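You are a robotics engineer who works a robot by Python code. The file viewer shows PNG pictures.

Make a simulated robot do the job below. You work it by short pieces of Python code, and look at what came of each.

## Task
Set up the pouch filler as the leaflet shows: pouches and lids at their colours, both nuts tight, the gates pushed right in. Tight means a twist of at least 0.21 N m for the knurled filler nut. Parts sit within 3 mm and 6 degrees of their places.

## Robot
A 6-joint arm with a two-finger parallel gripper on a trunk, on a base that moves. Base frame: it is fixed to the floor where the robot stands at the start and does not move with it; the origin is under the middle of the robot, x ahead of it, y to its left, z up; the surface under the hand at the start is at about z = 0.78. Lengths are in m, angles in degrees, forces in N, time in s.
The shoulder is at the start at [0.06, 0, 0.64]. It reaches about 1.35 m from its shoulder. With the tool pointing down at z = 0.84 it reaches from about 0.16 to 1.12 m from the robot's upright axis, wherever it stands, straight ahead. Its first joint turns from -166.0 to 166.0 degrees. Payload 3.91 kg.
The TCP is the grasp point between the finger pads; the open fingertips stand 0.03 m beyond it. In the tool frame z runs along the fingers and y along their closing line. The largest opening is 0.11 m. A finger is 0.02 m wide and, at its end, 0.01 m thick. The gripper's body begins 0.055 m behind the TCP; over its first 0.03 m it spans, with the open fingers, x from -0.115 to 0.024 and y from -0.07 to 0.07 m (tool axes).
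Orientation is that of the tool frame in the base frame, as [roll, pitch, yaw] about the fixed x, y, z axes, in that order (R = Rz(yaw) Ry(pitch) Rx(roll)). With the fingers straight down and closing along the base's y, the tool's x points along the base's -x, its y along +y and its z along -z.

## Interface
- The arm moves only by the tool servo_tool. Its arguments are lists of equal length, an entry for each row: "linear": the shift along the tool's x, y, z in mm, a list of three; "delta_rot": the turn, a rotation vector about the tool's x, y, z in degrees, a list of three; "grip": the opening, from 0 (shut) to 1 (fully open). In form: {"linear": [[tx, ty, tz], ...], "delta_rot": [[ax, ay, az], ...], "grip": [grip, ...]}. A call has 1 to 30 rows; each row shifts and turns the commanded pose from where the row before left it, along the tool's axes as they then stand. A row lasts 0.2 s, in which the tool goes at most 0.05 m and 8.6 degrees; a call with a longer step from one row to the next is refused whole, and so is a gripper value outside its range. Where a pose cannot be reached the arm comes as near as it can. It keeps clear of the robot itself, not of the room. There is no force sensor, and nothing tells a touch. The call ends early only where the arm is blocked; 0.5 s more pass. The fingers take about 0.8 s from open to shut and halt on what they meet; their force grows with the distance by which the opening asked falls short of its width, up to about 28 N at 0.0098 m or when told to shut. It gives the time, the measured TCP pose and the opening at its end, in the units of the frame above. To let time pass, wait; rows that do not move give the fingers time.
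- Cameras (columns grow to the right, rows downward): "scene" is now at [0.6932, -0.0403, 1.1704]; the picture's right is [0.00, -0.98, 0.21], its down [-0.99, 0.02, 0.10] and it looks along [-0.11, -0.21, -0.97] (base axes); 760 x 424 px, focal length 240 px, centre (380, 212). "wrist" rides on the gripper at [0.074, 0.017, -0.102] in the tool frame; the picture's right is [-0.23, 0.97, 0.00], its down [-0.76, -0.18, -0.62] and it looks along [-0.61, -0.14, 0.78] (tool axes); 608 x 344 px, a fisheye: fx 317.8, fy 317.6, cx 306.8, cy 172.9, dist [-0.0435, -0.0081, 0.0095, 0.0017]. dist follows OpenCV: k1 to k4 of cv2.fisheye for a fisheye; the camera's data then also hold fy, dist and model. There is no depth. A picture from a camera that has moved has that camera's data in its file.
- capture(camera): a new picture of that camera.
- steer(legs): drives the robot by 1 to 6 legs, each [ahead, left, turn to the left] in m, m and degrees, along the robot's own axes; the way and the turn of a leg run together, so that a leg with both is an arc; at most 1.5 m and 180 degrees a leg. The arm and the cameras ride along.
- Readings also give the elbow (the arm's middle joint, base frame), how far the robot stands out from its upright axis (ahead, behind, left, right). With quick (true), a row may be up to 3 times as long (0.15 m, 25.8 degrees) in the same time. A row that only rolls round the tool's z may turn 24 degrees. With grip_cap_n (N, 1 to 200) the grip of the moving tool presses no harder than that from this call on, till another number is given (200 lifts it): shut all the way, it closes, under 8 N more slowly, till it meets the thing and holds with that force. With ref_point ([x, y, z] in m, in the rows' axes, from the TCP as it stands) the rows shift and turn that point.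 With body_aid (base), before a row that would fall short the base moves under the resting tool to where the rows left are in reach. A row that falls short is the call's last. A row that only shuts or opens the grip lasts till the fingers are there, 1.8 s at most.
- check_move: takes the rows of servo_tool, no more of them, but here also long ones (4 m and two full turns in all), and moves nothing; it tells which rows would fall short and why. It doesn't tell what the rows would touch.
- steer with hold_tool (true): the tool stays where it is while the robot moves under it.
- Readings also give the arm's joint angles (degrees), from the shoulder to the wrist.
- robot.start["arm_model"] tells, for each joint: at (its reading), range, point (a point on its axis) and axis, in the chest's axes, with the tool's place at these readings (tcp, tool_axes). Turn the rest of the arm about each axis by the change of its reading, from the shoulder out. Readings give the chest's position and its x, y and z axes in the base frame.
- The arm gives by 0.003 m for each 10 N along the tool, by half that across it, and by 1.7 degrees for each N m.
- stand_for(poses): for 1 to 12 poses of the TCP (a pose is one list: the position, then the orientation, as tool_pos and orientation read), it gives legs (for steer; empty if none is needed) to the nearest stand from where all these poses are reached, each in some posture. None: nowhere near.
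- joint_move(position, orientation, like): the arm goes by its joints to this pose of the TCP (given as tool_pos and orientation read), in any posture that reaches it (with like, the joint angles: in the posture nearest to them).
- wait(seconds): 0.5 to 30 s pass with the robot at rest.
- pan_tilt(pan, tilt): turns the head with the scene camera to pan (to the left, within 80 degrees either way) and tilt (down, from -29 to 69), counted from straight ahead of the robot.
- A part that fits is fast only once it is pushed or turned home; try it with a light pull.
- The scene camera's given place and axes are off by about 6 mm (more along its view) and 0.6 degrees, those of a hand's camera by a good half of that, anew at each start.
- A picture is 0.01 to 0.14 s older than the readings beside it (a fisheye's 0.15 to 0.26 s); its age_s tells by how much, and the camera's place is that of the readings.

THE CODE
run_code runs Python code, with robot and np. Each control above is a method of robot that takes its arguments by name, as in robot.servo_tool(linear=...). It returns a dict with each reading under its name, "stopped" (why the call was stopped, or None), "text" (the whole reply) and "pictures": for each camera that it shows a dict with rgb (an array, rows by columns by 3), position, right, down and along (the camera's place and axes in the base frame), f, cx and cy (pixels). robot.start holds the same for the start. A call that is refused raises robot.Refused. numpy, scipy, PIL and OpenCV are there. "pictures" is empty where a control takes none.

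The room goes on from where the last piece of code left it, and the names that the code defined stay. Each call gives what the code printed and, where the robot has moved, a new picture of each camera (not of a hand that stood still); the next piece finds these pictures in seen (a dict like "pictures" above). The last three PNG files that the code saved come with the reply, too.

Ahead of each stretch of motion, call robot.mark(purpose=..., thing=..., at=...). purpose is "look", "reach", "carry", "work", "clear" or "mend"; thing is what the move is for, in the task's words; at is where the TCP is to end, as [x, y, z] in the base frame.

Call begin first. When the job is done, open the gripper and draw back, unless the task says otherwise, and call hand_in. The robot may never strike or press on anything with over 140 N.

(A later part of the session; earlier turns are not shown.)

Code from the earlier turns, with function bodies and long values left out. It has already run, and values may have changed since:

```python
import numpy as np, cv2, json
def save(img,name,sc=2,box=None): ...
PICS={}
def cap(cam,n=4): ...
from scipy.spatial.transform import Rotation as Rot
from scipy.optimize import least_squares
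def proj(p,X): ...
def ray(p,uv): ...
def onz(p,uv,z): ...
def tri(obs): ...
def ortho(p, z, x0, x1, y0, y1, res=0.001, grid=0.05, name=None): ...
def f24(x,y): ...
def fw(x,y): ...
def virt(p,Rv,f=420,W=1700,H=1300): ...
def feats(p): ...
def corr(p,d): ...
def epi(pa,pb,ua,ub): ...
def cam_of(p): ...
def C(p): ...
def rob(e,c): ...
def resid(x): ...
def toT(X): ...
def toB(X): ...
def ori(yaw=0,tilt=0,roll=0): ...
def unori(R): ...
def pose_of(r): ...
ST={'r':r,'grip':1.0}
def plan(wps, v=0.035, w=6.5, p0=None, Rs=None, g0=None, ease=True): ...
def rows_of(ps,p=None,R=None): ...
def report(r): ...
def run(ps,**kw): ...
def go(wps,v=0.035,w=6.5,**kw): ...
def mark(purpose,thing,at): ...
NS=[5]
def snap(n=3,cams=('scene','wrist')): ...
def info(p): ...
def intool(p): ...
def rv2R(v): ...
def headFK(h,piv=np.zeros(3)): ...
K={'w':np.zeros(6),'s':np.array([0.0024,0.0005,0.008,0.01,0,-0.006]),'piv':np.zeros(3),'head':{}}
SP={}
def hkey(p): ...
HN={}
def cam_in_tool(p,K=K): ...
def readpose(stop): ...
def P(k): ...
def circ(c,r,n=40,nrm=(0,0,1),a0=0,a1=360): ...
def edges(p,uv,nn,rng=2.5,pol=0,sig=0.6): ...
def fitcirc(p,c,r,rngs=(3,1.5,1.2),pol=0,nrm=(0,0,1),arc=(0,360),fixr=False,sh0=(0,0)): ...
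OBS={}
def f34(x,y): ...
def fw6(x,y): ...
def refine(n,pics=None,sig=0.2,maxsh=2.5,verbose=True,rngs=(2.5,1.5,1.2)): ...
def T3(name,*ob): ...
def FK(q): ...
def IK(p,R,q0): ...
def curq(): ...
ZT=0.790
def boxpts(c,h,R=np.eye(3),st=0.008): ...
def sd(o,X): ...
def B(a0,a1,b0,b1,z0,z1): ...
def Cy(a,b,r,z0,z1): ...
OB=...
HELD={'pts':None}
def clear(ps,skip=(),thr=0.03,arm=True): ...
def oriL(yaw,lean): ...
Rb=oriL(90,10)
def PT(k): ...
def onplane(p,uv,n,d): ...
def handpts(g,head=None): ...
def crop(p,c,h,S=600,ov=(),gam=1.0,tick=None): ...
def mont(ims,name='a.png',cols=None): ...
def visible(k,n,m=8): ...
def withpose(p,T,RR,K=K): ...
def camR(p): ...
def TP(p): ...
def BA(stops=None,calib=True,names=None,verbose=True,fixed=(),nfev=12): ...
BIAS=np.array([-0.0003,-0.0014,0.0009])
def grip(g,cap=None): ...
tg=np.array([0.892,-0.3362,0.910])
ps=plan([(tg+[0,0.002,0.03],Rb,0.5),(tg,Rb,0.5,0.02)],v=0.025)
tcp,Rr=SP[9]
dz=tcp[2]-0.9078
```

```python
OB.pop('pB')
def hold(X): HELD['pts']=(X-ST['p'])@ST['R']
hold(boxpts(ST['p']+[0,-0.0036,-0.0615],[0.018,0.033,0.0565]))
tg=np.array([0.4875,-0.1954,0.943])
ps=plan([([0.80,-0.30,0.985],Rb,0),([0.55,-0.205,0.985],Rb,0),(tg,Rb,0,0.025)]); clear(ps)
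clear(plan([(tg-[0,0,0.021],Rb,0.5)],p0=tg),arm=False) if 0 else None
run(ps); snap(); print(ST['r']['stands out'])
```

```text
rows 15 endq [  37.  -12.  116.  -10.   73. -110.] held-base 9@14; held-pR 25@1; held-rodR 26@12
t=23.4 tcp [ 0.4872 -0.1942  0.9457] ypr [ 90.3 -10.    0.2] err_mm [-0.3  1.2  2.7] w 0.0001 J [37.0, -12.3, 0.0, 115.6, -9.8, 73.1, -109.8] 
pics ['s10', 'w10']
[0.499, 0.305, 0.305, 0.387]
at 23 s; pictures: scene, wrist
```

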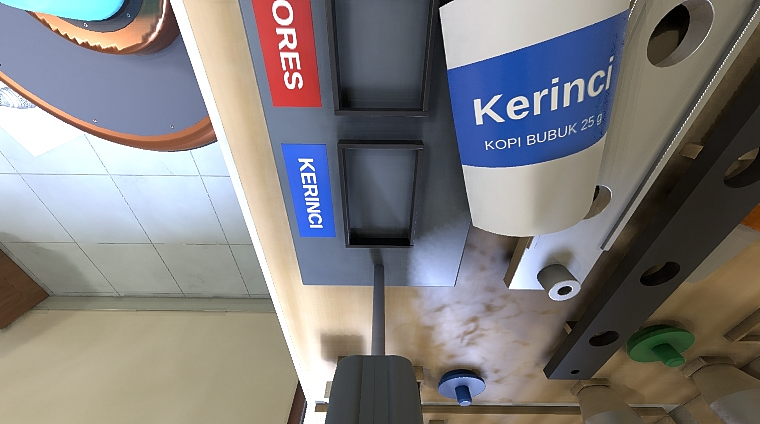

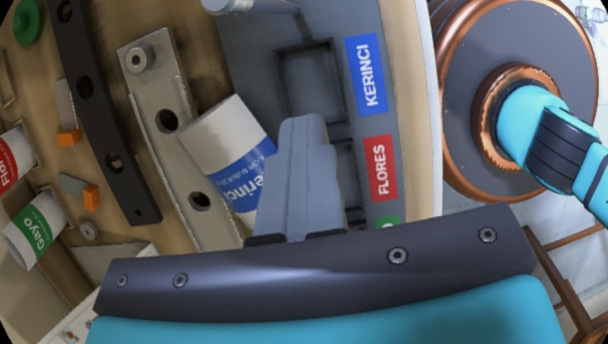

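```python
HELD['pts']=None
mark('mend','blue pouch',ST['p'])
for n in ['railR','railh2','plateR','plateh3']: refine(n,['s10'],maxsh=5,rngs=(5,2,1.2))
for n in ['railR','railh3','railh2','plateh2','plateL','plateh1']: refine(n,['w10'],maxsh=5,rngs=(5,2,1.2))
r=robot.pan_tilt(pan=-12,tilt=-12); report(r); ST['r']=r; snap()
save(PICS['s11']['rgb'],'a.png',2.2)
```

```text
railR s10 -2.2,0.7 r4.8 e0.07
railh2 s10 -3.7,1.3 r12.5 e0.09
plateR s10 -1.5,0.0 r4.4 e0.06
plateh3 s10 -2.0,0.1 r13.1 e0.12
railR w10 X
railh3 w10 4.5,-2.1 r12.3 e0.15
railh2 w10 3.8,-2.1 r12.2 e0.11
plateh2 w10 4.3,-1.7 r13.2 e0.10
plateL w10 3.5,-1.8 r4.3 e0.04
plateh1 w10 X
t=24.8 tcp [ 0.4871 -0.1944  0.9457] ypr [ 90.3 -10.    0.3] err_mm [-0.4  1.   2.7] w 0.0001 J [37.0, -12.3, 0.0, 115.6, -9.8, 73.2, -109.8] 
pics ['s11', 'w11']
at 25 s; pictures: scene, wrist, a.png
```

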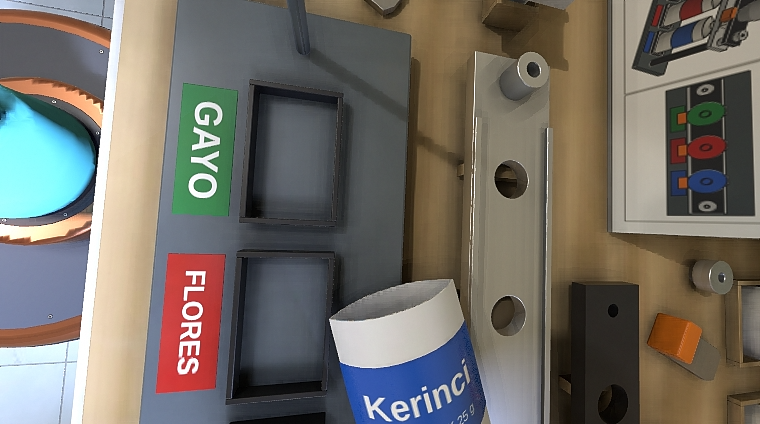

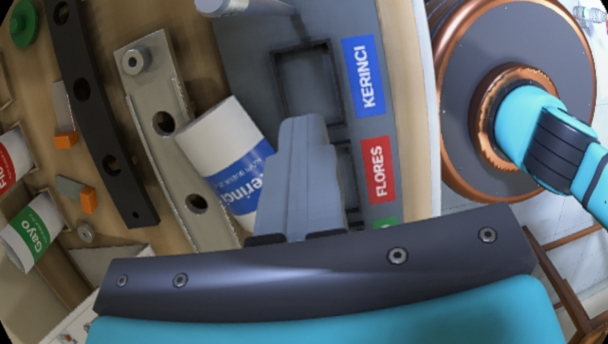

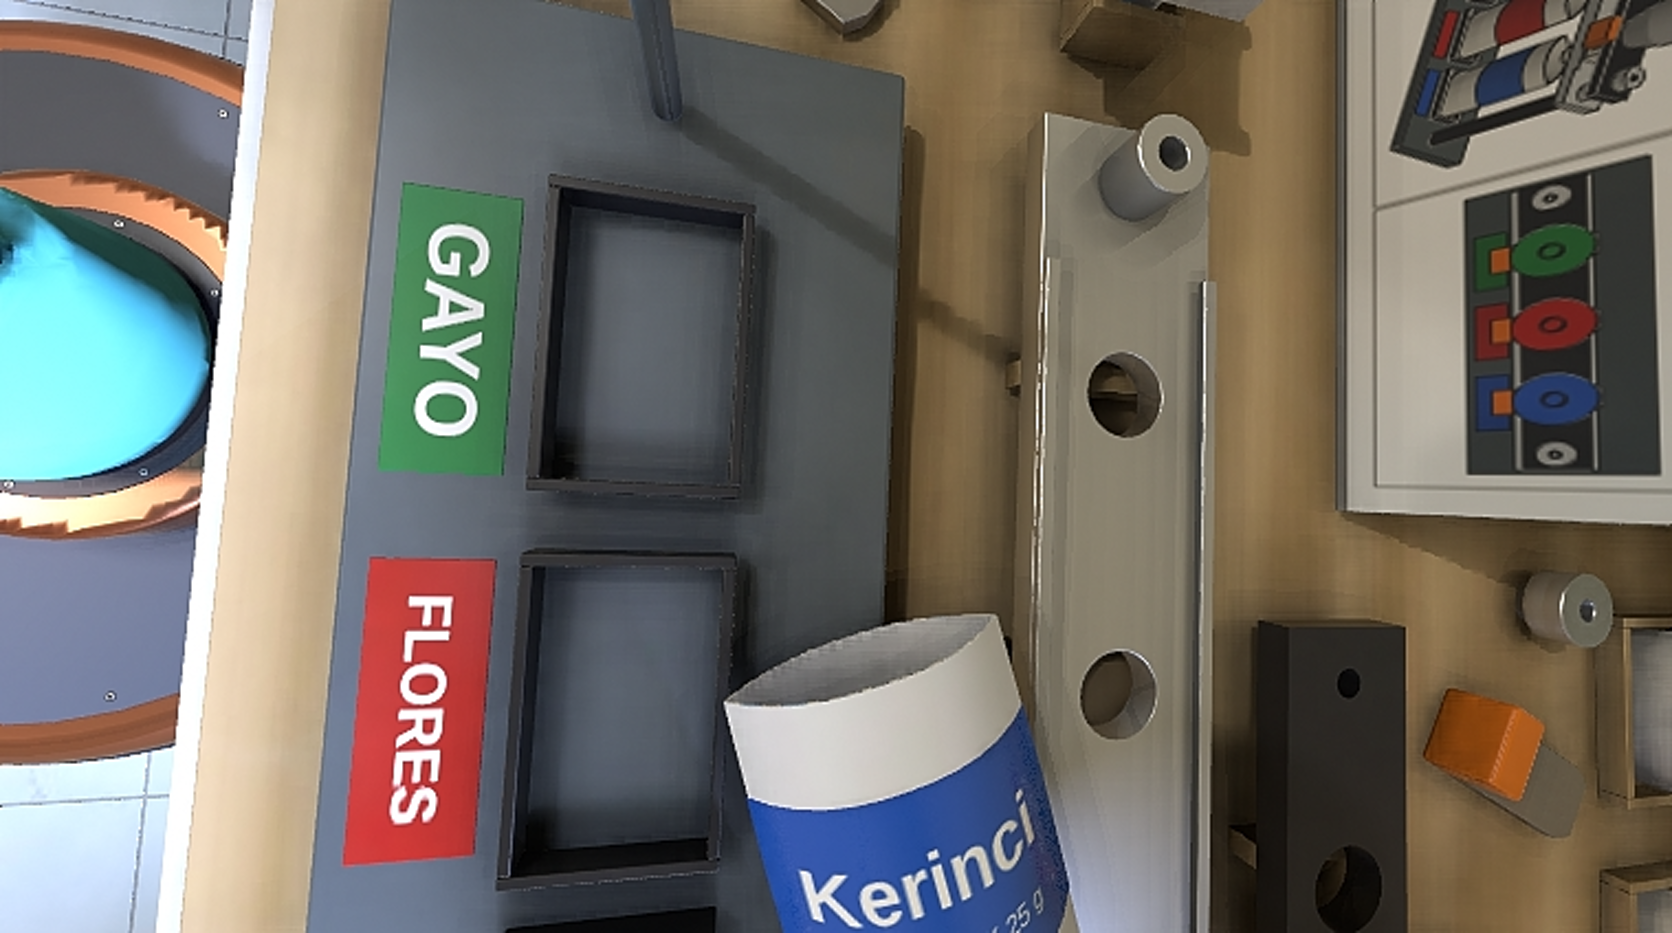

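```python
def snap(n=3,cams=('scene','wrist'),wait=True):
    if wait: ST['r']=robot.wait(seconds=0.5)
    NS[0]+=1; i=NS[0]; out=[]
    for c in cams:
        p=TP(cap(c,n)); p['tool']=pose_of(ST['r']); p['stop']=i; p['head']=ST['r']['head pan, tilt']; p['cmd']=(ST['p'].copy(),ST['R'].copy()); p['w']=ST['r']['grip_width']; PICS[c[0]+str(i)]=p; out.append(c[0]+str(i))
    T,R=readpose(i); print('pics',out,'pose',T.round(4),unori(R).round(2),'vs cmd',((T-ST['p'])*1000).round(1)); return out
for n in OBS:
    for k in ('w10','w9'): OBS[n].pop(k,None)
    if 'w8' in OBS[n]: OBS[n]['w8']=(OBS[n]['w8'][0],0.8)
for n in ['railL','railh1','railh2','plateL','plateh1','nut2']: refine(n,['s11'],maxsh=5,rngs=(5,2,1.2))
for n in ['railR','railh3','railh2','plateh2','plateL','plateh1','plateh3']: refine(n,['w11'],maxsh=5,rngs=(5,2,1.2))
PICS['s10']['stop']=11
E,byp=BA()
mont([crop('s10',(535,205),(80,40),900),crop('w11',(215,130),(60,45),900),crop('s11',(392,305),(75,40),900)],'a.png',2)
```

```text
railL s11 -2.0,1.7 r4.7 e0.10
railh1 s11 -2.0,1.8 r12.6 e0.15
railh2 s11 -2.2,1.6 r12.5 e0.09
plateL s11 -1.3,1.4 r4.7 e0.05
plateh1 s11 -2.0,1.5 r13.4 e0.07
nut2 s11 -0.2,2.0 r3.6 e0.24
railR w11 1.9,-0.2 r4.5 e0.09
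railh3 w11 1.7,-0.4 r12.2 e0.13
railh2 w11 1.2,-0.1 r12.2 e0.12
plateh2 w11 1.4,0.0 r13.2 e0.09
plateL w11 1.1,0.4 r4.3 e0.04
plateh1 w11 1.3,-0.1 r13.1 e0.13
plateh3 w11 1.6,-0.4 r13.2 e0.11
w [ 2.11 -3.97 -3.05] [ 0.09 -0.11  0.06] sd [0.3 0.4 0.7] s [ 0.56 -1.23 16.96] [ 0.55 -0.02 -0.34] sd [0.8 0.5 0.6] piv [-0.4  0.4 -0.5] f [ 9.9  1.4 30. ] in [-0.01 -0.39  0.14  0.5   0.07  0.03]
{'s10': 0.1, 's11': 0.09, 's6': 0.2, 's7': 0.12, 's8': 0.05, 's9': 0.06, 'w11': 0.18, 'w6': 0.22, 'w8': 0.36}
stop 8 vs read [-0.   0.6  0.1] [ 0.   -0.   -0.03] vs cmd [ 0.1 -0.1  0.7] [0.17 0.26 0.03]
stop 9 vs read [-0.1 -0.2 -0.2] [-0.02 -0.   -0.01] vs cmd [-1.2  0.6 -1.1] [0.   0.18 0.04]
stop 11 vs read [ 0.6  0.  -0.4] [0.01 0.   0.01] vs cmd [-0.1  0.7  1.7] [-0.04  0.23  0.23]
at 25 s; pictures: a.png
```

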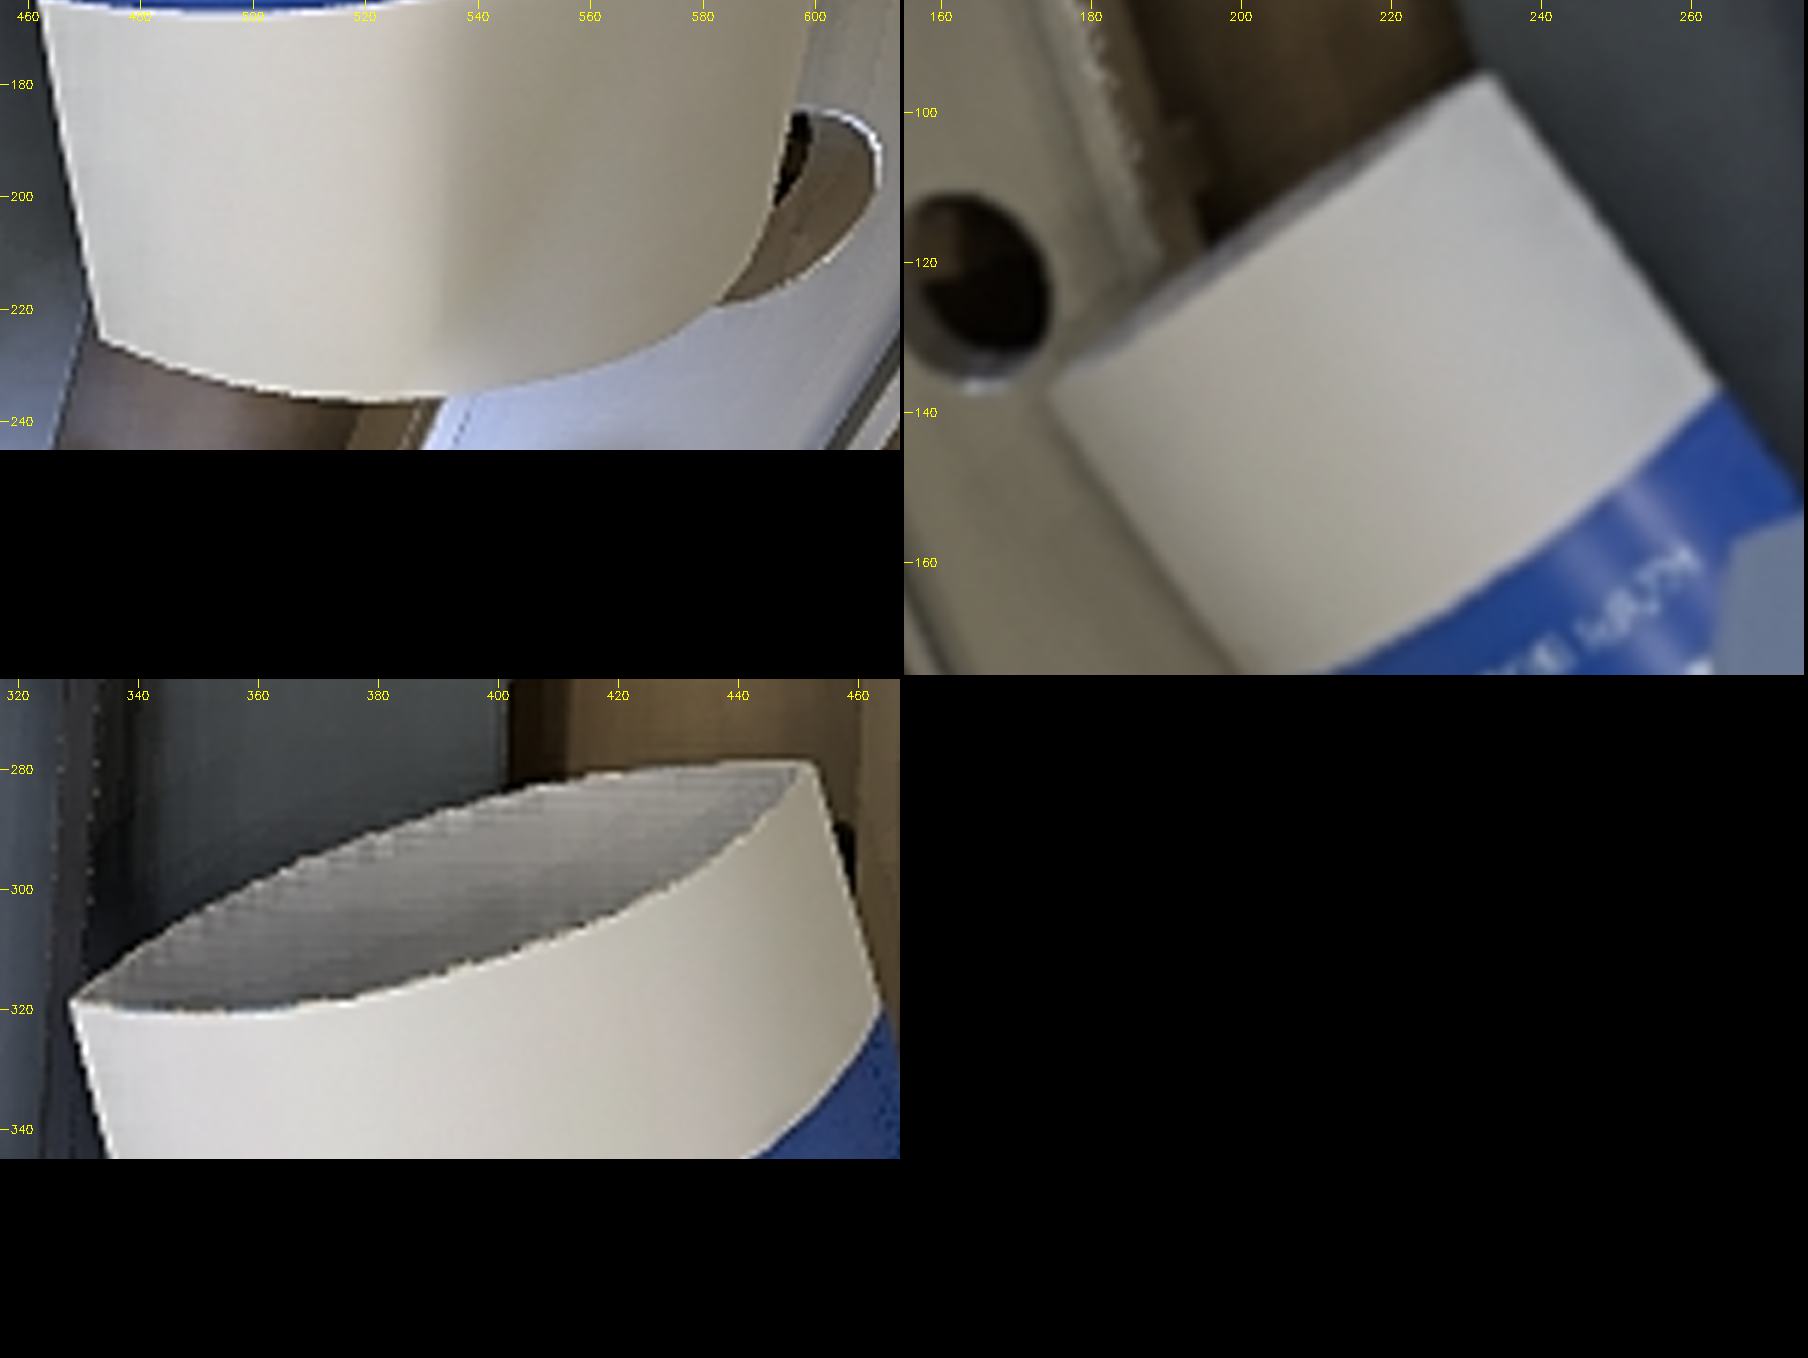

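```python
PH=0.1126
def pouchmodel():
    t=np.linspace(-1,1,15); out=[]
    for z,hl in ((0,0.0312),(PH,0.0332)):
        for s_ in (1,-1): out.append(np.stack([t*hl,s_*0.0175*(1-t**2)**0.9,np.full_like(t,z)],-1))
    for s_ in (1,-1): out.append(np.linspace([s_*0.0312,0,0],[s_*0.0332,0,PH],12))
    return np.vstack(out)
def fitpose(ob,t0,R0_,extra=None):
    def f(x):
        R=rv2R(x[3:])@R0_; e=[proj(P(k),x[:3]+R@np.array(X))-uv for k,uv,X in ob]
        if extra: e.append(extra(x[:3],R))
        return np.concatenate(e)
    so=least_squares(f,np.concatenate([t0,np.zeros(3)]),x_scale=0.01); print('res',so.fun.round(1))
    return so.x[:3],rv2R(so.x[3:])@R0_
Rg=np.array([[1,0,0],[0,0,-1],[0,1,0.]]).T
tp,Rp=fitpose([('s11',(328.5,318.5),(-0.0332,0,PH)),('s11',(452.5,279),(0.0332,0,PH)),('s10',(472.7,225.5),(-0.0312,0,0)),('w11',(233,94.3),(-0.0312,0,0)),('w11',(174,137),(0.0312,0,0))],[0.58,-0.22,0.825],Rg)
print(tp.round(4),Rp.round(3)); Xp=tp+pouchmodel()@Rp.T
for X in [(-0.0332,0,PH),(0.0332,0,PH),(-0.0312,0,0),(0.0312,0,0)]: print((tp+Rp@X).round(4))
mont([crop('s10',(535,120),(120,125),500,[Xp]),crop('w11',(230,160),(80,83),500,[Xp]),crop('s11',(400,340),(100,104),500,[Xp])],'a.png')
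```

```text
res [-1.7 -1.   1.  -0.5  0.5  0.2 -1.1 -0.3 -0.4 -1.9]
[ 0.5766 -0.2013  0.8279] [[ 0.948  0.082 -0.306]
 [ 0.303  0.048  0.952]
 [ 0.093 -0.995  0.02 ]]
[ 0.5107 -0.1042  0.8271]
[ 0.5736 -0.0841  0.8333]
[ 0.547  -0.2108  0.825 ]
[ 0.6062 -0.1919  0.8308]
at 25 s; pictures: a.png
```

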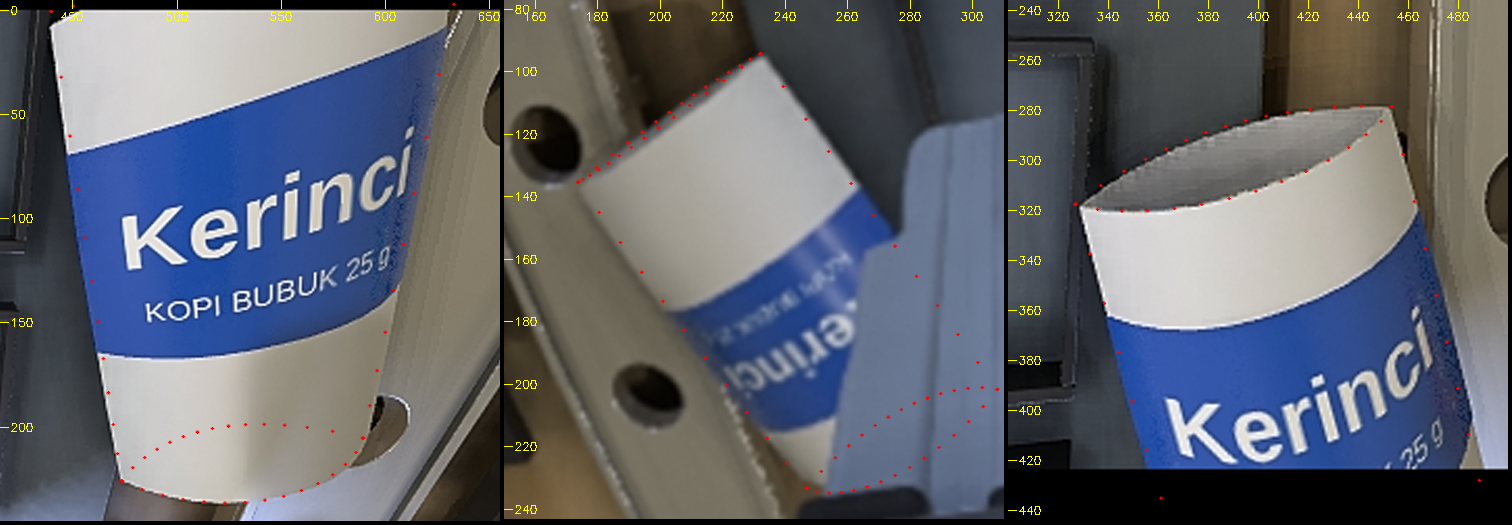

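```python
r=robot.pan_tilt(pan=0,tilt=22); ST['r']=r
th=np.radians(30)
Xs,Zs,Ns=Rp[:,0],Rp[:,2],-Rp[:,1]
tz=-Ns*np.cos(th)-Zs*np.sin(th); tx=Ns*np.sin(th)-Zs*np.cos(th); Rgr=np.column_stack([tx,np.cross(tz,tx),tz]); print(unori(Rgr))
tip=tp+Zs*0.055-Ns*0.0085; tcpg=tip-tz*0.03; print('tcp',tcpg.round(4))
OB['base']=B(0.425,0.553,-0.289,0.064,ZT,0.804); OB['frames']=B(0.465,0.5125,-0.236,0.014,ZT,0.815); OB['rail']=B(0.595,0.655,-0.285,0.058,ZT,0.815)
OB['bossL']=Cy(0.6247,0.0397,0.011,ZT,0.828); OB['bossR']=Cy(0.6242,-0.2646,0.011,ZT,0.828)
pre=tcpg+[0,0,0.04]-tz*0.01
ps=plan([(pre,Rgr,0.72),(tcpg,Rgr,0.72)],v=0.03); clear(ps)
# placement pose
Rup=np.array([[0,-1,0],[1,0,0],[0,0,1.]]).T   # pouch X -> -b, Y -> +a
Rpl=Rup@Rp.T@Rgr; tpl=np.array([0.4885,-0.199,0.804])+Rup@Rp.T@(tcpg-tp); print(unori(Rpl),tpl)
ps2=plan([(tcpg+[0,0,0.05],Rgr,0.6),(tpl+[0.01,0.02,0.06],Rpl,0.6),(tpl,Rpl,0.7)],p0=tcpg,Rs=Rgr,w=8); clear(ps+ps2)
L,D,G=rows_of(ps+ps2); print(len(L)); L,D,G=rows_of((ps+ps2)[::2]+ps2[-1:]); print(robot.check_move(linear=L,delta_rot=D,grip=G)['text'])
```

```text
[104.7931859  -28.6944108   -6.08177666]
tcp [ 0.5538 -0.1355  0.8468]
rows 8 endq [ 23. -10. 127. -32.  50. -96.] fing-frames -1@7; fing-rail 4@7; fing-base 7@7; head-frames 14@7; fing-table 21@7; head-base 25@7
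[-2.32685932e-15  6.00000000e+01  1.64200691e-15] [ 0.47101924 -0.199       0.874     ]
rows 29 endq [  57.  -22.  142.   79.   36. -100.] fing-frames -1@7; fing-rail 4@7; fing-base 7@7; fing-rodR 14@28; head-frames 14@7; fing-table 21@7; head-base 25@7; head-rodR 27@28
29
every row is in reach
at 26 s; pictures: scene, wrist
```

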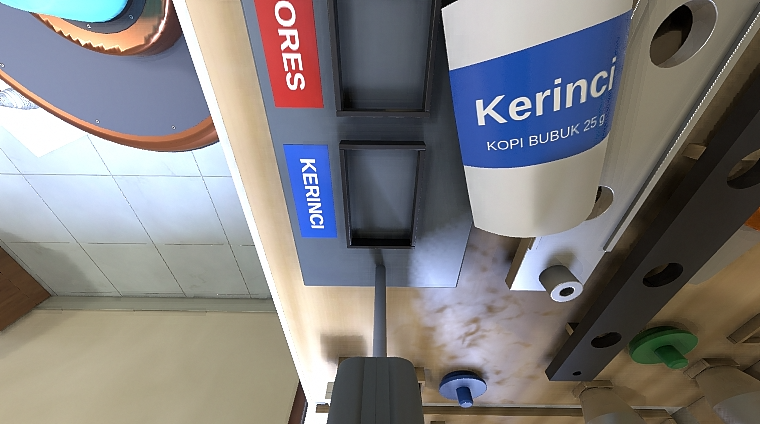

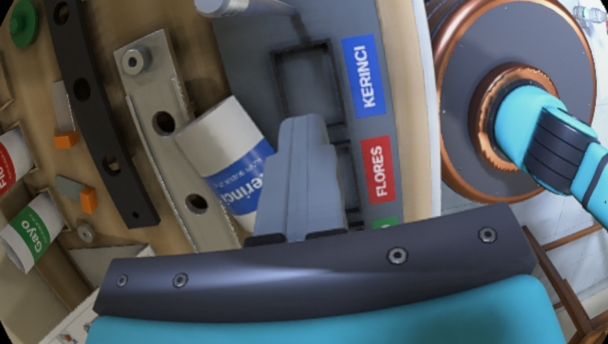

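```python
HID=[1]
for k,p in PICS.items():
    if k[0]=='s': p['hid']=('h22a',) if hkey(p)==(0,22) else (k,)
oldh={}
for k,p in PICS.items():
    if k[0]=='s': oldh[p['hid']]=(HN[hkey(p)],K['head'].get(hkey(p),np.zeros(2))) if hkey(p) in HN else (np.array(p['head'],float),np.zeros(2))
HN.clear(); K['head']={}
for h,(a,b) in oldh.items(): HN[h]=a; K['head'][h]=b
CURH=[('h22b',)]
def hkey(p): return p['hid']
def snap(n=3,cams=('scene','wrist'),wait=True):
    if wait: ST['r']=robot.wait(seconds=0.5)
    NS[0]+=1; i=NS[0]; out=[]
    for c in cams:
        p=TP(cap(c,n)); p['tool']=pose_of(ST['r']); p['stop']=i; p['head']=ST['r']['head pan, tilt']; p['hid']=CURH[0]; p['cmd']=(ST['p'].copy(),ST['R'].copy()); p['w']=ST['r']['grip_width']; PICS[c[0]+str(i)]=p; out.append(c[0]+str(i))
    T,R=readpose(i); print('pics',out,'pose',T.round(4),unori(R).round(2),'vs cmd',((T-ST['p'])*1000).round(1),'w',ST['r']['grip_width'],'head',ST['r']['head pan, tilt']); return out
tip=tp+Zs*0.046-Ns*0.0085; tcpg=tip-tz*0.03; print('tcp',tcpg.round(4))
pre=tcpg+[0,0,0.035]-tz*0.005
clear(plan([(pre,Rgr,0.71),(tcpg,Rgr,0.71)],v=0.03))
mark('mend','blue pouch',tcpg)
go([(pre+[-0.02,-0.015,0.035],Rgr,0.71),(pre,Rgr,0.71)],v=0.03); snap()
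```

```text
tcp [ 0.5565 -0.1441  0.8466]
rows 7 endq [ 24.  -9. 126. -31.  49. -97.] fing-frames 1@6; fing-rail 4@6; fing-base 7@6; head-frames 13@6; fing-table 21@6; head-base 24@6
t=28.1 tcp [ 0.5544 -0.1416  0.8839] ypr [105.  -28.6  -5.9] err_mm [-1.   0.3 -2. ] w 0.078 J [23.6, -11.2, 0.0, 123.4, -29.5, 53.5, -100.2] 
pics ['s12', 'w12'] pose [ 0.5543 -0.1422  0.8854] [104.86 -28.49  -6.03] vs cmd [-1.1 -0.3 -0.5] w 0.078 head [0.1, 22.0]
at 29 s; pictures: scene, wrist
```

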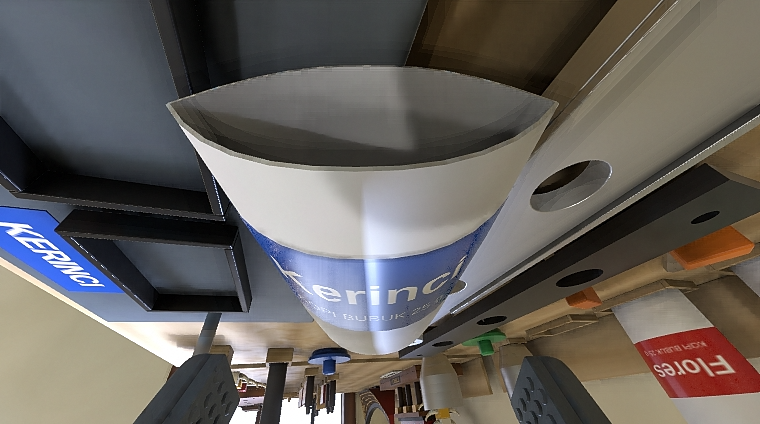

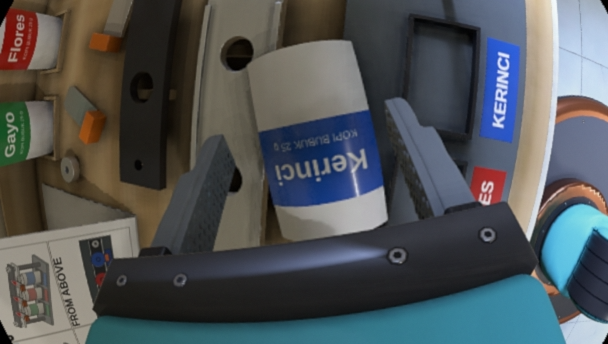

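```python
for n in ['railh2','plateL']: refine(n,['s12'],maxsh=7,rngs=(6,2,1.2))
for n in ['railh3','plateL','plateh1','nut2']: refine(n,['w12'],maxsh=5,rngs=(5,2,1.2))
E,byp=BA()
mont([crop('s12',(170,105),(20,20),300,[Xp]),crop('s12',(556,104),(20,20),300,[Xp]),crop('w12',(250,62),(20,20),300,[Xp]),crop('w12',(350,45),(20,20),300,[Xp]),crop('w12',(385,222),(20,20),300,[Xp]),crop('w12',(285,232),(20,20),300,[Xp])],'a.png')
```

```text
railh2 s12 -3.1,0.0 r12.5 e0.14
plateL s12 -3.7,0.0 r4.7 e0.08
railh3 w12 0.4,-0.1 r12.3 e0.17
plateL w12 0.2,-0.1 r4.4 e0.09
plateh1 w12 0.5,0.0 r13.2 e0.10
nut2 w12 0.1,0.6 r3.7 e0.10
w [ 2.11 -3.94 -3.2 ] [ 0.08 -0.11  0.08] sd [0.3 0.4 0.7] s [ 0.93 -1.16 16.59] [ 0.55 -0.01 -0.33] sd [0.8 0.5 0.5] piv [-0.5  0.6 -0.3] f [ 9.7  1.5 30. ] in [ 0.14 -0.39  0.19  0.57  0.09  0.05]
{'s10': 0.08, 's11': 0.12, 's12': 0.07, 's7': 0.12, 's8': 0.04, 's9': 0.06, 'w11': 0.17, 'w12': 0.15, 'w8': 0.33}
stop 9 vs read [-0.1 -0.2 -0.2] [-0.02 -0.01 -0.01] vs cmd [-1.2  0.6 -1.1] [0.   0.18 0.04]
stop 11 vs read [ 0.5  0.  -0.5] [ 0.   -0.01  0.02] vs cmd [-0.2  0.7  1.7] [-0.04  0.23  0.23]
stop 12 vs read [0.3 0.1 0.1] [-0.    0.01 -0.02] vs cmd [-0.9 -0.2 -0.4] [0.18 0.1  0.02]
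at 29 s; pictures: a.png
```

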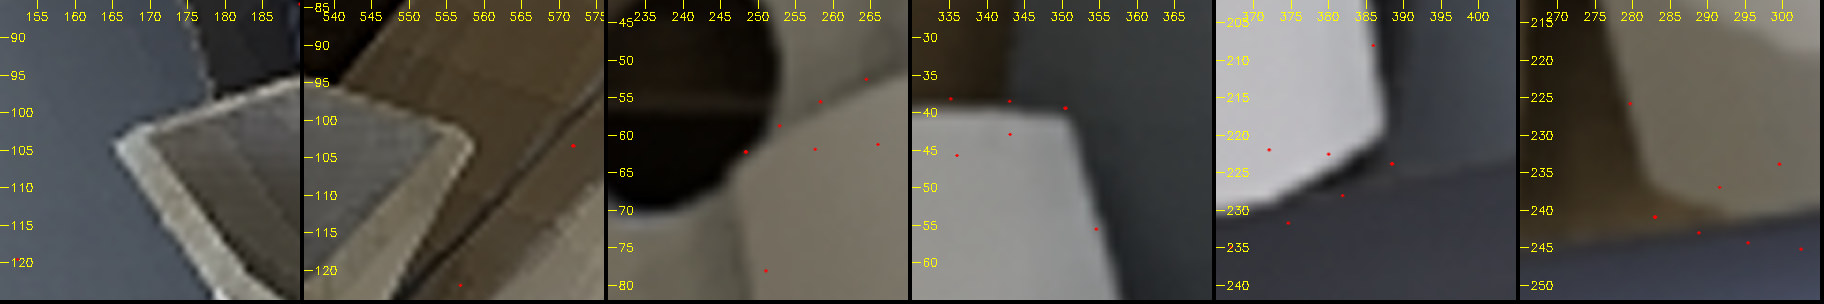

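```python
m1=T3('mouth front',('s12',(166,103.5)),('w12',(387.8,220.7)),('s11',(328.5,318.5)))
m2=T3('mouth back',('s12',(558.3,102.5)),('w12',(282.3,236.7)),('s11',(452.5,279)))
f1=T3('foot front',('w12',(351.2,40.7)),('s10',(472.7,225.5)),('w11',(233,94.3)))
f2=T3('foot back',('w12',(246,66)),('w11',(174,137)))
print(np.linalg.norm(m1-m2),np.linalg.norm(f1-f2),np.linalg.norm(m1-f1),np.linalg.norm(m2-f2))
```

```text
mouth front [ 0.5116 -0.1056  0.8244] 5.0
mouth back [ 0.5751 -0.0853  0.8297] 0.8
foot front [ 0.5464 -0.2103  0.8253] 0.5
foot back [ 0.6083 -0.1896  0.8283] 0.4
0.0668812475629896 0.06534659944631986 0.1103135760879195 0.10947869855527073
at 29 s; pictures: none, as the robot has not moved
```

```python
def fitline(p,A,B_,rng=2.5,pol=0,n=25,trim=0.1):
    t=np.linspace(trim,1-trim,n)[:,None]; X=np.array(A)*(1-t)+np.array(B_)*t; uv=proj(p,X); ut=proj(p,X+(np.array(B_)-A)*1e-3)-uv
    nn=np.stack([ut[:,1],-ut[:,0]],-1); nn/=np.linalg.norm(nn,axis=1,keepdims=True)
    off,st=edges(p,uv,nn,rng,pol); ok=st>1.5
    return (uv+off[:,None]*nn)[ok]
# label corners give the base's top face
lab={}
def quad(k,z,a0,a1,b0,b1,rng=3):
    p=P(k); out=[]
    for A,B_,ax in (((a0,b0),(a0,b1),0),((a1,b0),(a1,b1),0),((a0,b0),(a1,b0),1),((a0,b1),(a1,b1),1)):
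        u=fitline(p,(*A,z),(*B_,z),rng); out.append(np.median(onz(p,u,z)[:,ax]) if len(u)>8 else np.nan)
    return np.round(out,4)
for z in (0.803,0.806):
    print(z,'blue label',[ (k,quad(k,z,0.4305,0.4565,-0.233,-0.166,5).tolist()) for k in ('s7','s10','w11','w12')])
    print(z,'green label',[ (k,quad(k,z,0.4305,0.4565,-0.056,0.011,5).tolist()) for k in ('s7','s11','s0')])
a=ortho(P('s10'),0.8155,0.455,0.525,-0.245,-0.135,0.00013,0.01); b=ortho(P('w12'),0.8155,0.455,0.525,-0.245,-0.135,0.00013,0.01)
c=ortho(P('s11'),0.8155,0.455,0.525,-0.085,0.025,0.00013,0.01); d=ortho(P('s12'),0.8155,0.455,0.525,-0.245,-0.135,0.00013,0.01)
g=lambda i:(255*(i/255.)**0.55).astype(np.uint8)
mont([g(a),g(b),g(c),g(d)],'a.png',2)
```

```text
0.803 blue label [('s7', [0.4345, 0.4567, -0.2344, -0.1668]), ('s10', [0.4279, 0.455, -0.2376, -0.1668]), ('w11', [0.4298, 0.4563, -0.2323, -0.163]), ('w12', [0.4285, 0.4551, -0.2344, -0.1649])]
0.803 green label [('s7', [0.4331, 0.4589, -0.0554, 0.0052]), ('s11', [0.4289, 0.455, -0.0572, 0.0137]), ('s0', [0.4335, 0.4569, -0.0517, 0.0115])]
0.806 blue label [('s7', [0.4365, 0.4586, -0.2334, -0.1663]), ('s10', [0.4292, 0.4557, -0.2353, -0.166]), ('w11', [0.4302, 0.4565, -0.2326, -0.164]), ('w12', [0.4299, 0.4562, -0.2335, -0.165])]
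0.806 green label [('s7', [0.4351, 0.4606, -0.0559, 0.0128]), ('s11', [0.4293, 0.4561, -0.0572, 0.0123]), ('s0', [0.4355, 0.4585, -0.0501, 0.0112])]
at 29 s; pictures: a.png
```

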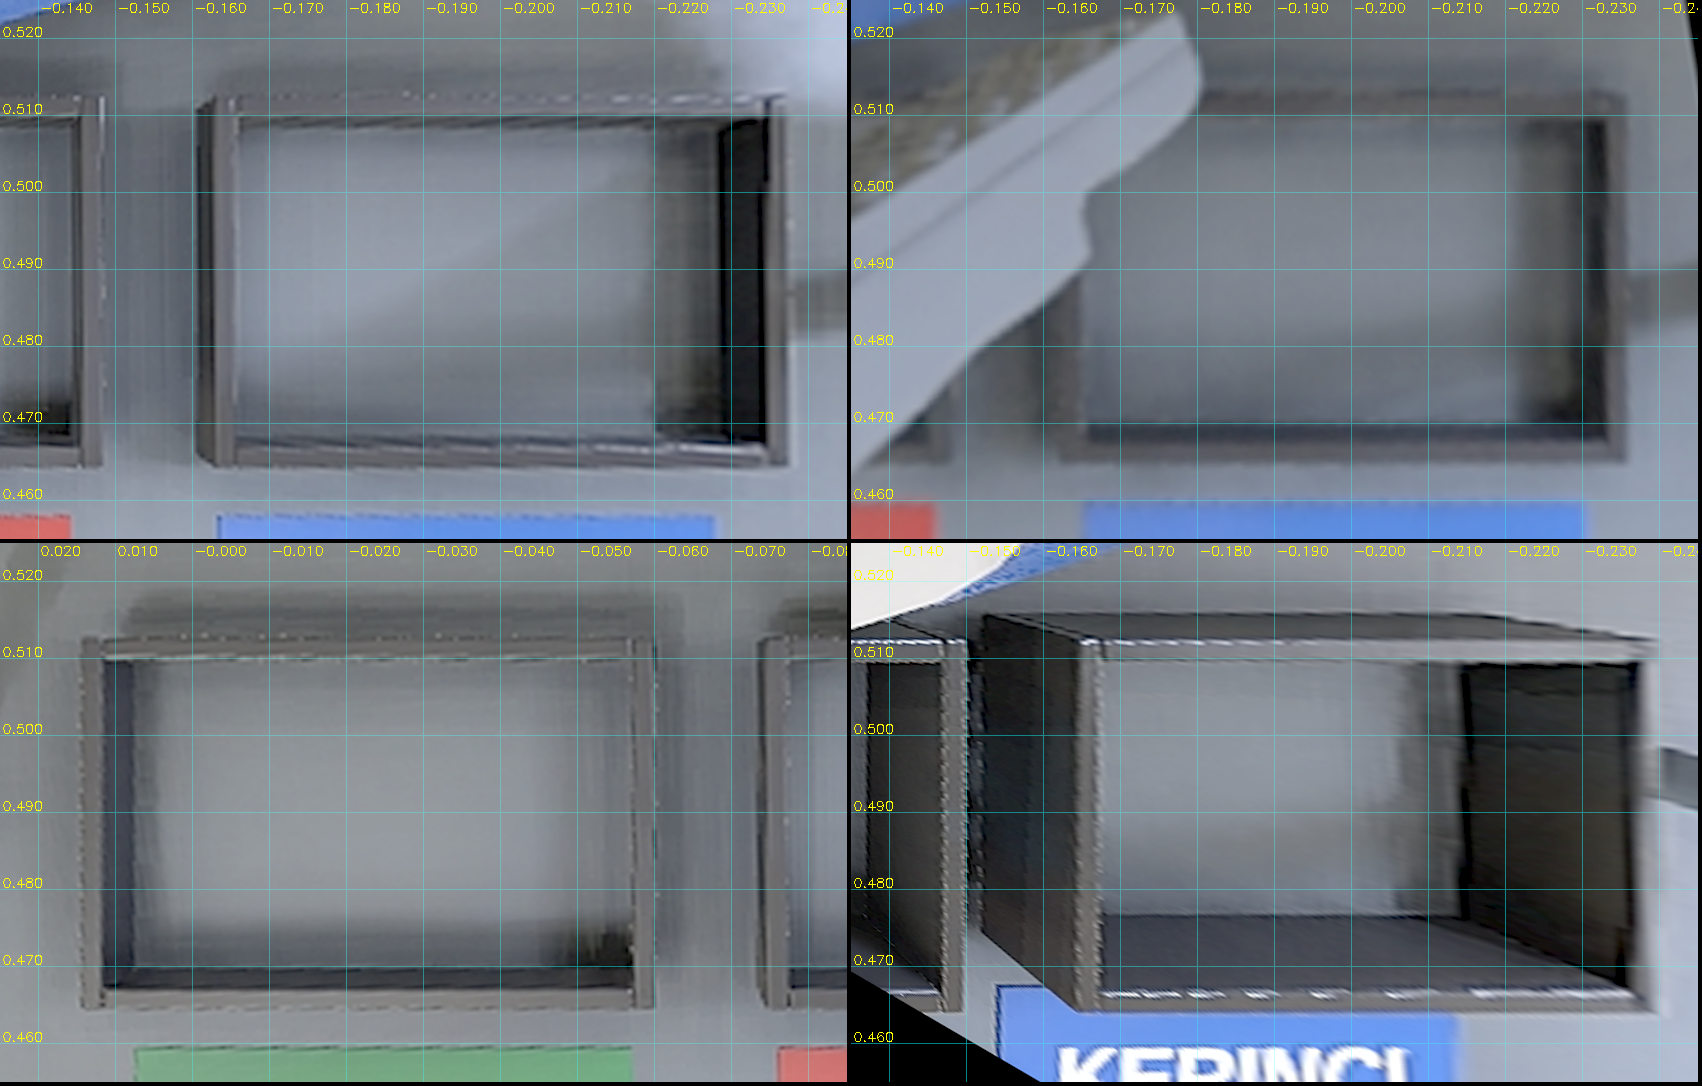

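```python
PH=0.110; ZT=0.792; ZB=0.807
POCK={'G':np.array([0.4886,-0.0228,ZB]),'R':np.array([0.4886,-0.1112,ZB]),'B':np.array([0.4886,-0.1995,ZB])}
OB['table']=B(0.39,0.95,-0.555,0.37,0.74,ZT); OB['base']=B(0.425,0.553,-0.289,0.064,ZT,ZB); OB['frames']=B(0.465,0.5125,-0.237,0.0145,ZT,0.8175)
m1[2]+=0.001
tp=(f1+f2)/2; Zs=(m1+m2)/2-tp; Zs/=np.linalg.norm(Zs); Xs=(m2-m1)+(f2-f1); Xs-=Zs*(Xs@Zs); Xs/=np.linalg.norm(Xs); Rp=np.column_stack([Xs,np.cross(Zs,Xs),Zs]); Ns=-Rp[:,1]
tz=-Ns*np.cos(th)-Zs*np.sin(th); tx=Ns*np.sin(th)-Zs*np.cos(th); Rgr=np.column_stack([tx,np.cross(tz,tx),tz]); print(unori(Rgr))
tip=tp+Zs*0.044-Ns*0.0085; tcpg=tip-tz*0.03; print('tcp',tcpg.round(4))
cg=tcpg+[0.0007,0,0.0008]
ps=plan([(cg+[0,0,0.012],Rgr,0.675,0.02),(cg,Rgr,0.675,0.008)]); clear(ps)
run(ps); grip(0,18)
go([(cg+[0,0,0.03],Rgr,0,0.012)]); snap()
```

```text
[106.19199055 -29.54330644  -3.63597136]
tcp [ 0.5582 -0.1442  0.8447]
rows 4 endq [ 23.  -8. 126. -33.  51. -97.] fing-rail 2@3; fing-frames 4@3; fing-base 5@3; head-frames 10@3; fing-table 20@3; head-base 20@3
t=30.2 tcp [ 0.5573 -0.1435  0.845 ] ypr [106.  -29.5  -3.3] err_mm [-1.6  0.7 -0.5] w 0.0746 J [23.0, -8.8, 0.0, 125.8, -32.8, 51.4, -96.9] 
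t=31.2 tcp [ 0.5569 -0.1431  0.8447] ypr [105.9 -29.5  -3.6] err_mm [-2.   1.1 -0.8] w 0.0656 J [23.0, -8.8, 0.0, 125.9, -32.8, 51.3, -96.7] 
t=32.5 tcp [ 0.5577 -0.1431  0.8767] ypr [106.1 -29.4  -3.3] err_mm [-1.2  1.1  1.2] w 0.0656 J [23.0, -10.0, 0.0, 123.5, -31.3, 54.4, -99.3] 
pics ['s13', 'w13'] pose [ 0.5575 -0.1439  0.8768] [106.05 -29.41  -3.43] vs cmd [-1.4  0.3  1.3] w 0.0656 head [0.1, 22.0]
at 33 s; pictures: scene, wrist
```

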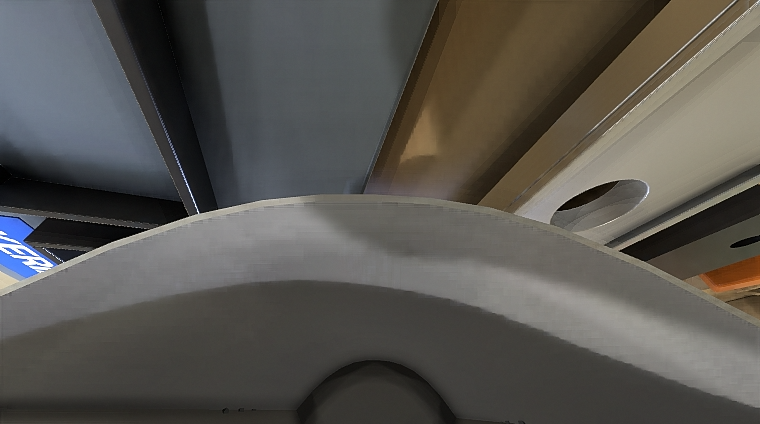

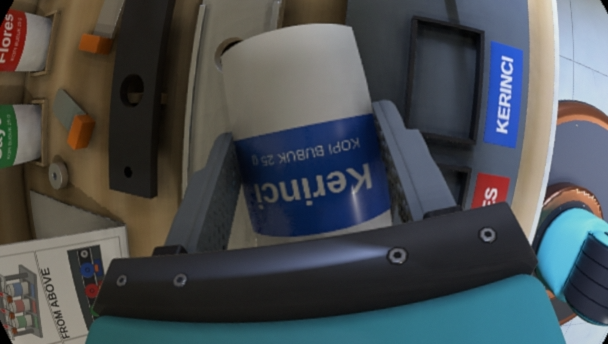

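```python
ST['r']=robot.wait(seconds=1.5); snap(wait=False)
def shift(k1,k2,box):
    x0,y0,x1,y1=box; a,b=[cv2.cvtColor(PICS[k]['rgb'],cv2.COLOR_RGB2GRAY)[y0:y1,x0:x1].astype(np.float32) for k in (k1,k2)]
    c,W=cv2.findTransformECC(a,b,np.eye(2,3,dtype=np.float32),cv2.MOTION_TRANSLATION); return W[:,2].round(2),round(c,3)
print(shift('w13','w14',(250,130,370,225)),shift('s13','s14',(290,340,470,420)),shift('w13','w14',(480,30,530,150)))
```

```text
pics ['s14', 'w14'] pose [ 0.5575 -0.1439  0.8767] [106.05 -29.41  -3.43] vs cmd [-1.4  0.3  1.2] w 0.0656 head [0.1, 22.0]
(array([ 0., -0.], dtype=float32), 1.0) (array([ 0.02, -0.  ], dtype=float32), 1.0) (array([0.04, 0.01], dtype=float32), 1.0)
at 34 s; pictures: scene, wrist
```

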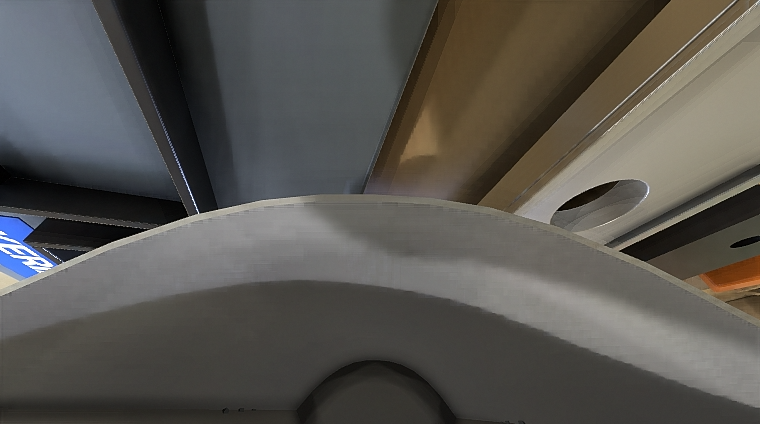

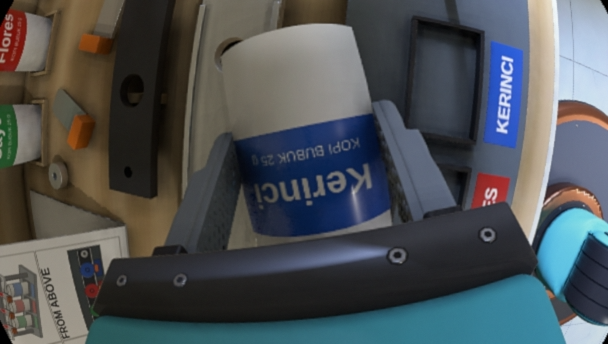

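```python
def pouchmodel(n=15):
    t=np.linspace(-1,1,n); out=[]
    for z,hl in ((0,0.0322),(PH,0.033)):
        for s_ in (1,-1): out.append(np.stack([t*hl,s_*(0.0005+0.017*(1-t**2)**0.9),np.full_like(t,z)],-1))
    for s_ in (1,-1): out.append(np.linspace([s_*0.0322,0,0],[s_*0.033,0,PH],12))
    return np.vstack(out)
hp=Rgr.T@(tp-np.array([0.5572,-0.1436,0.845])); hR=Rgr.T@Rp; hp[1]=-(hR@[0,0,0.044])[1]
print(hp)
Xh=hp+pouchmodel(31)@hR.T
mont([crop(PT('w14'),(305,130),(110,120),600,[Xh]),crop(PT('s14'),(380,300),(380,150),1100,[Xh])],'a.png')
```

```text
[ 4.29609211e-02 -2.03667113e-18  4.54244742e-02]
at 34 s; pictures: none, as the robot has not moved
```

View /workdir/runs/start0/a.png

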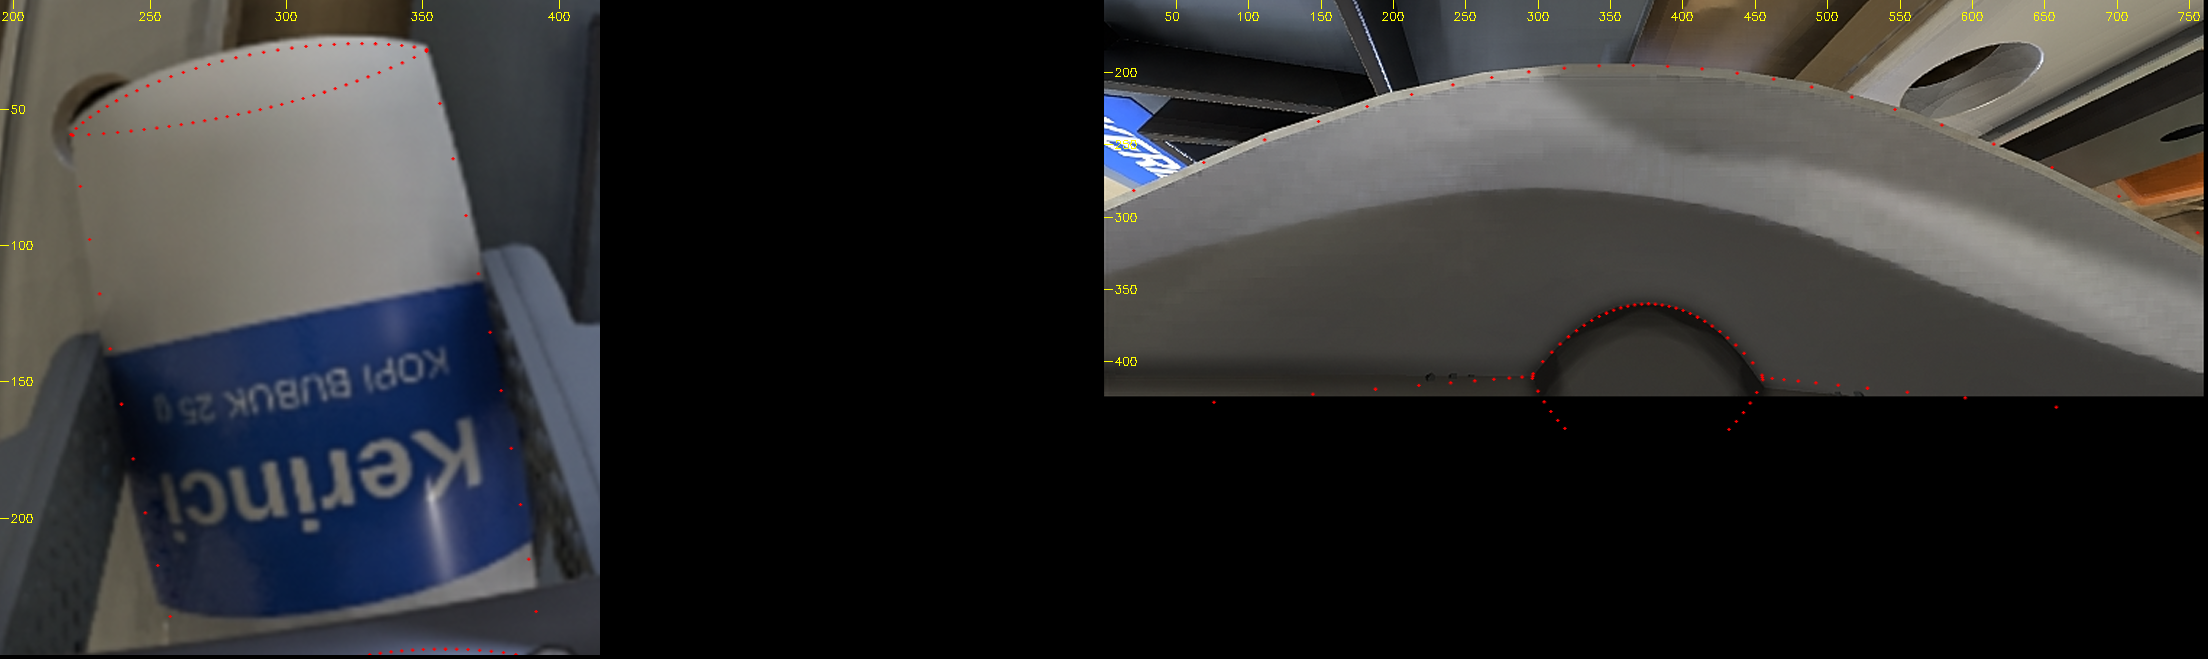

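```python
ob=[('s14',(296,410),(-0.0322,0,0)),('s14',(456,419),(0.0322,0,0)),('w14',(220,57),(0.0322,0,0)),('w14',(351.5,26.5),(-0.0322,0,0))]
def f(x):
    R=rv2R(x[3:])@hR; t=hp+x[:3]
    return np.concatenate([proj(PT(k),t+R@np.array(X))-uv for k,uv,X in ob]+[((t+R@[0,0,PH])-(hp+hR@[0,0,PH]))/0.0005])
so=least_squares(f,np.zeros(6),x_scale=0.01); print(so.fun.round(1),(so.x[:3]*1000).round(1),np.degrees(so.x[3:]).round(1))
hp2=hp+so.x[:3]; hR2=rv2R(so.x[3:])@hR
HELD['pts']=hp2+boxpts([0,0,PH/2],[0.033,0.018,PH/2])@hR2.T
Rpl=Rup@hR2.T; tpl=POCK['B']-Rpl@hp2; print(unori(Rpl),tpl)
Rmid=ST['R']@rv2R(0.35*Rot.from_matrix(ST['R'].T@Rpl).as_rotvec())
ps=plan([(np.array([0.535,-0.15,0.915]),Rmid,0),(tpl+[0.005,0.012,0.045],Rpl,0),(tpl+[0,0,0.02],Rpl,0,0.012)],v=0.025,w=6); clear(ps)
```

```text
[-0.1  0.1 -0.7  0.  -0.7  0.5 -0.3  0.8  0.7  0.2  0.4] [ 1.1  0.1 -1. ] [1.9 0.7 1.1]
[ 2.19866575e+00  6.07405733e+01 -2.65537216e-02] [ 0.47140336 -0.20024845  0.86711548]
rows 25 endq [  58.  -22.  140.   77.   40. -100.] held-frames 10@24; held-base 20@24; head-rodR 27@24; held-rodR 29@24; held-rail 29@0; body-rodR 29@15
at 34 s; pictures: none, as the robot has not moved
```

```python
mark('carry','blue pouch',tpl)
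run(ps); snap()
Xh=hp2+pouchmodel(31)@hR2.T
def rect(c,ha,hb,z,n=14): 
    cs=np.array([[1,1],[1,-1],[-1,-1],[-1,1],[1,1]])*[ha,hb]+c[:2]
    q=np.vstack([np.linspace(cs[i],cs[i+1],n) for i in range(4)]); return np.column_stack([q,np.full(len(q),z)])
k='w%d'%NS[0]; P(k); T,R=SP[NS[0]]
mont([crop(k,(300,110),(150,110),1200,[T+Xh@R.T,rect(POCK['B'],0.021,0.0343,0.817)],gam=0.7)],'a.png')
```

```text
t=40.6 tcp [ 0.4721 -0.1992  0.8867] ypr [ 2.2 60.6 -0.1] err_mm [ 0.7  1.  -0.4] w 0.0656 J [58.3, -22.2, 0.0, 140.5, 77.2, 39.7, -100.1] 
pics ['s15', 'w15'] pose [ 0.4721 -0.199   0.8862] [ 2.210e+00  6.063e+01 -5.000e-02] vs cmd [ 0.7  1.3 -0.9] w 0.0656 head [0.1, 22.0]
at 41 s; pictures: scene, wrist, a.png
```

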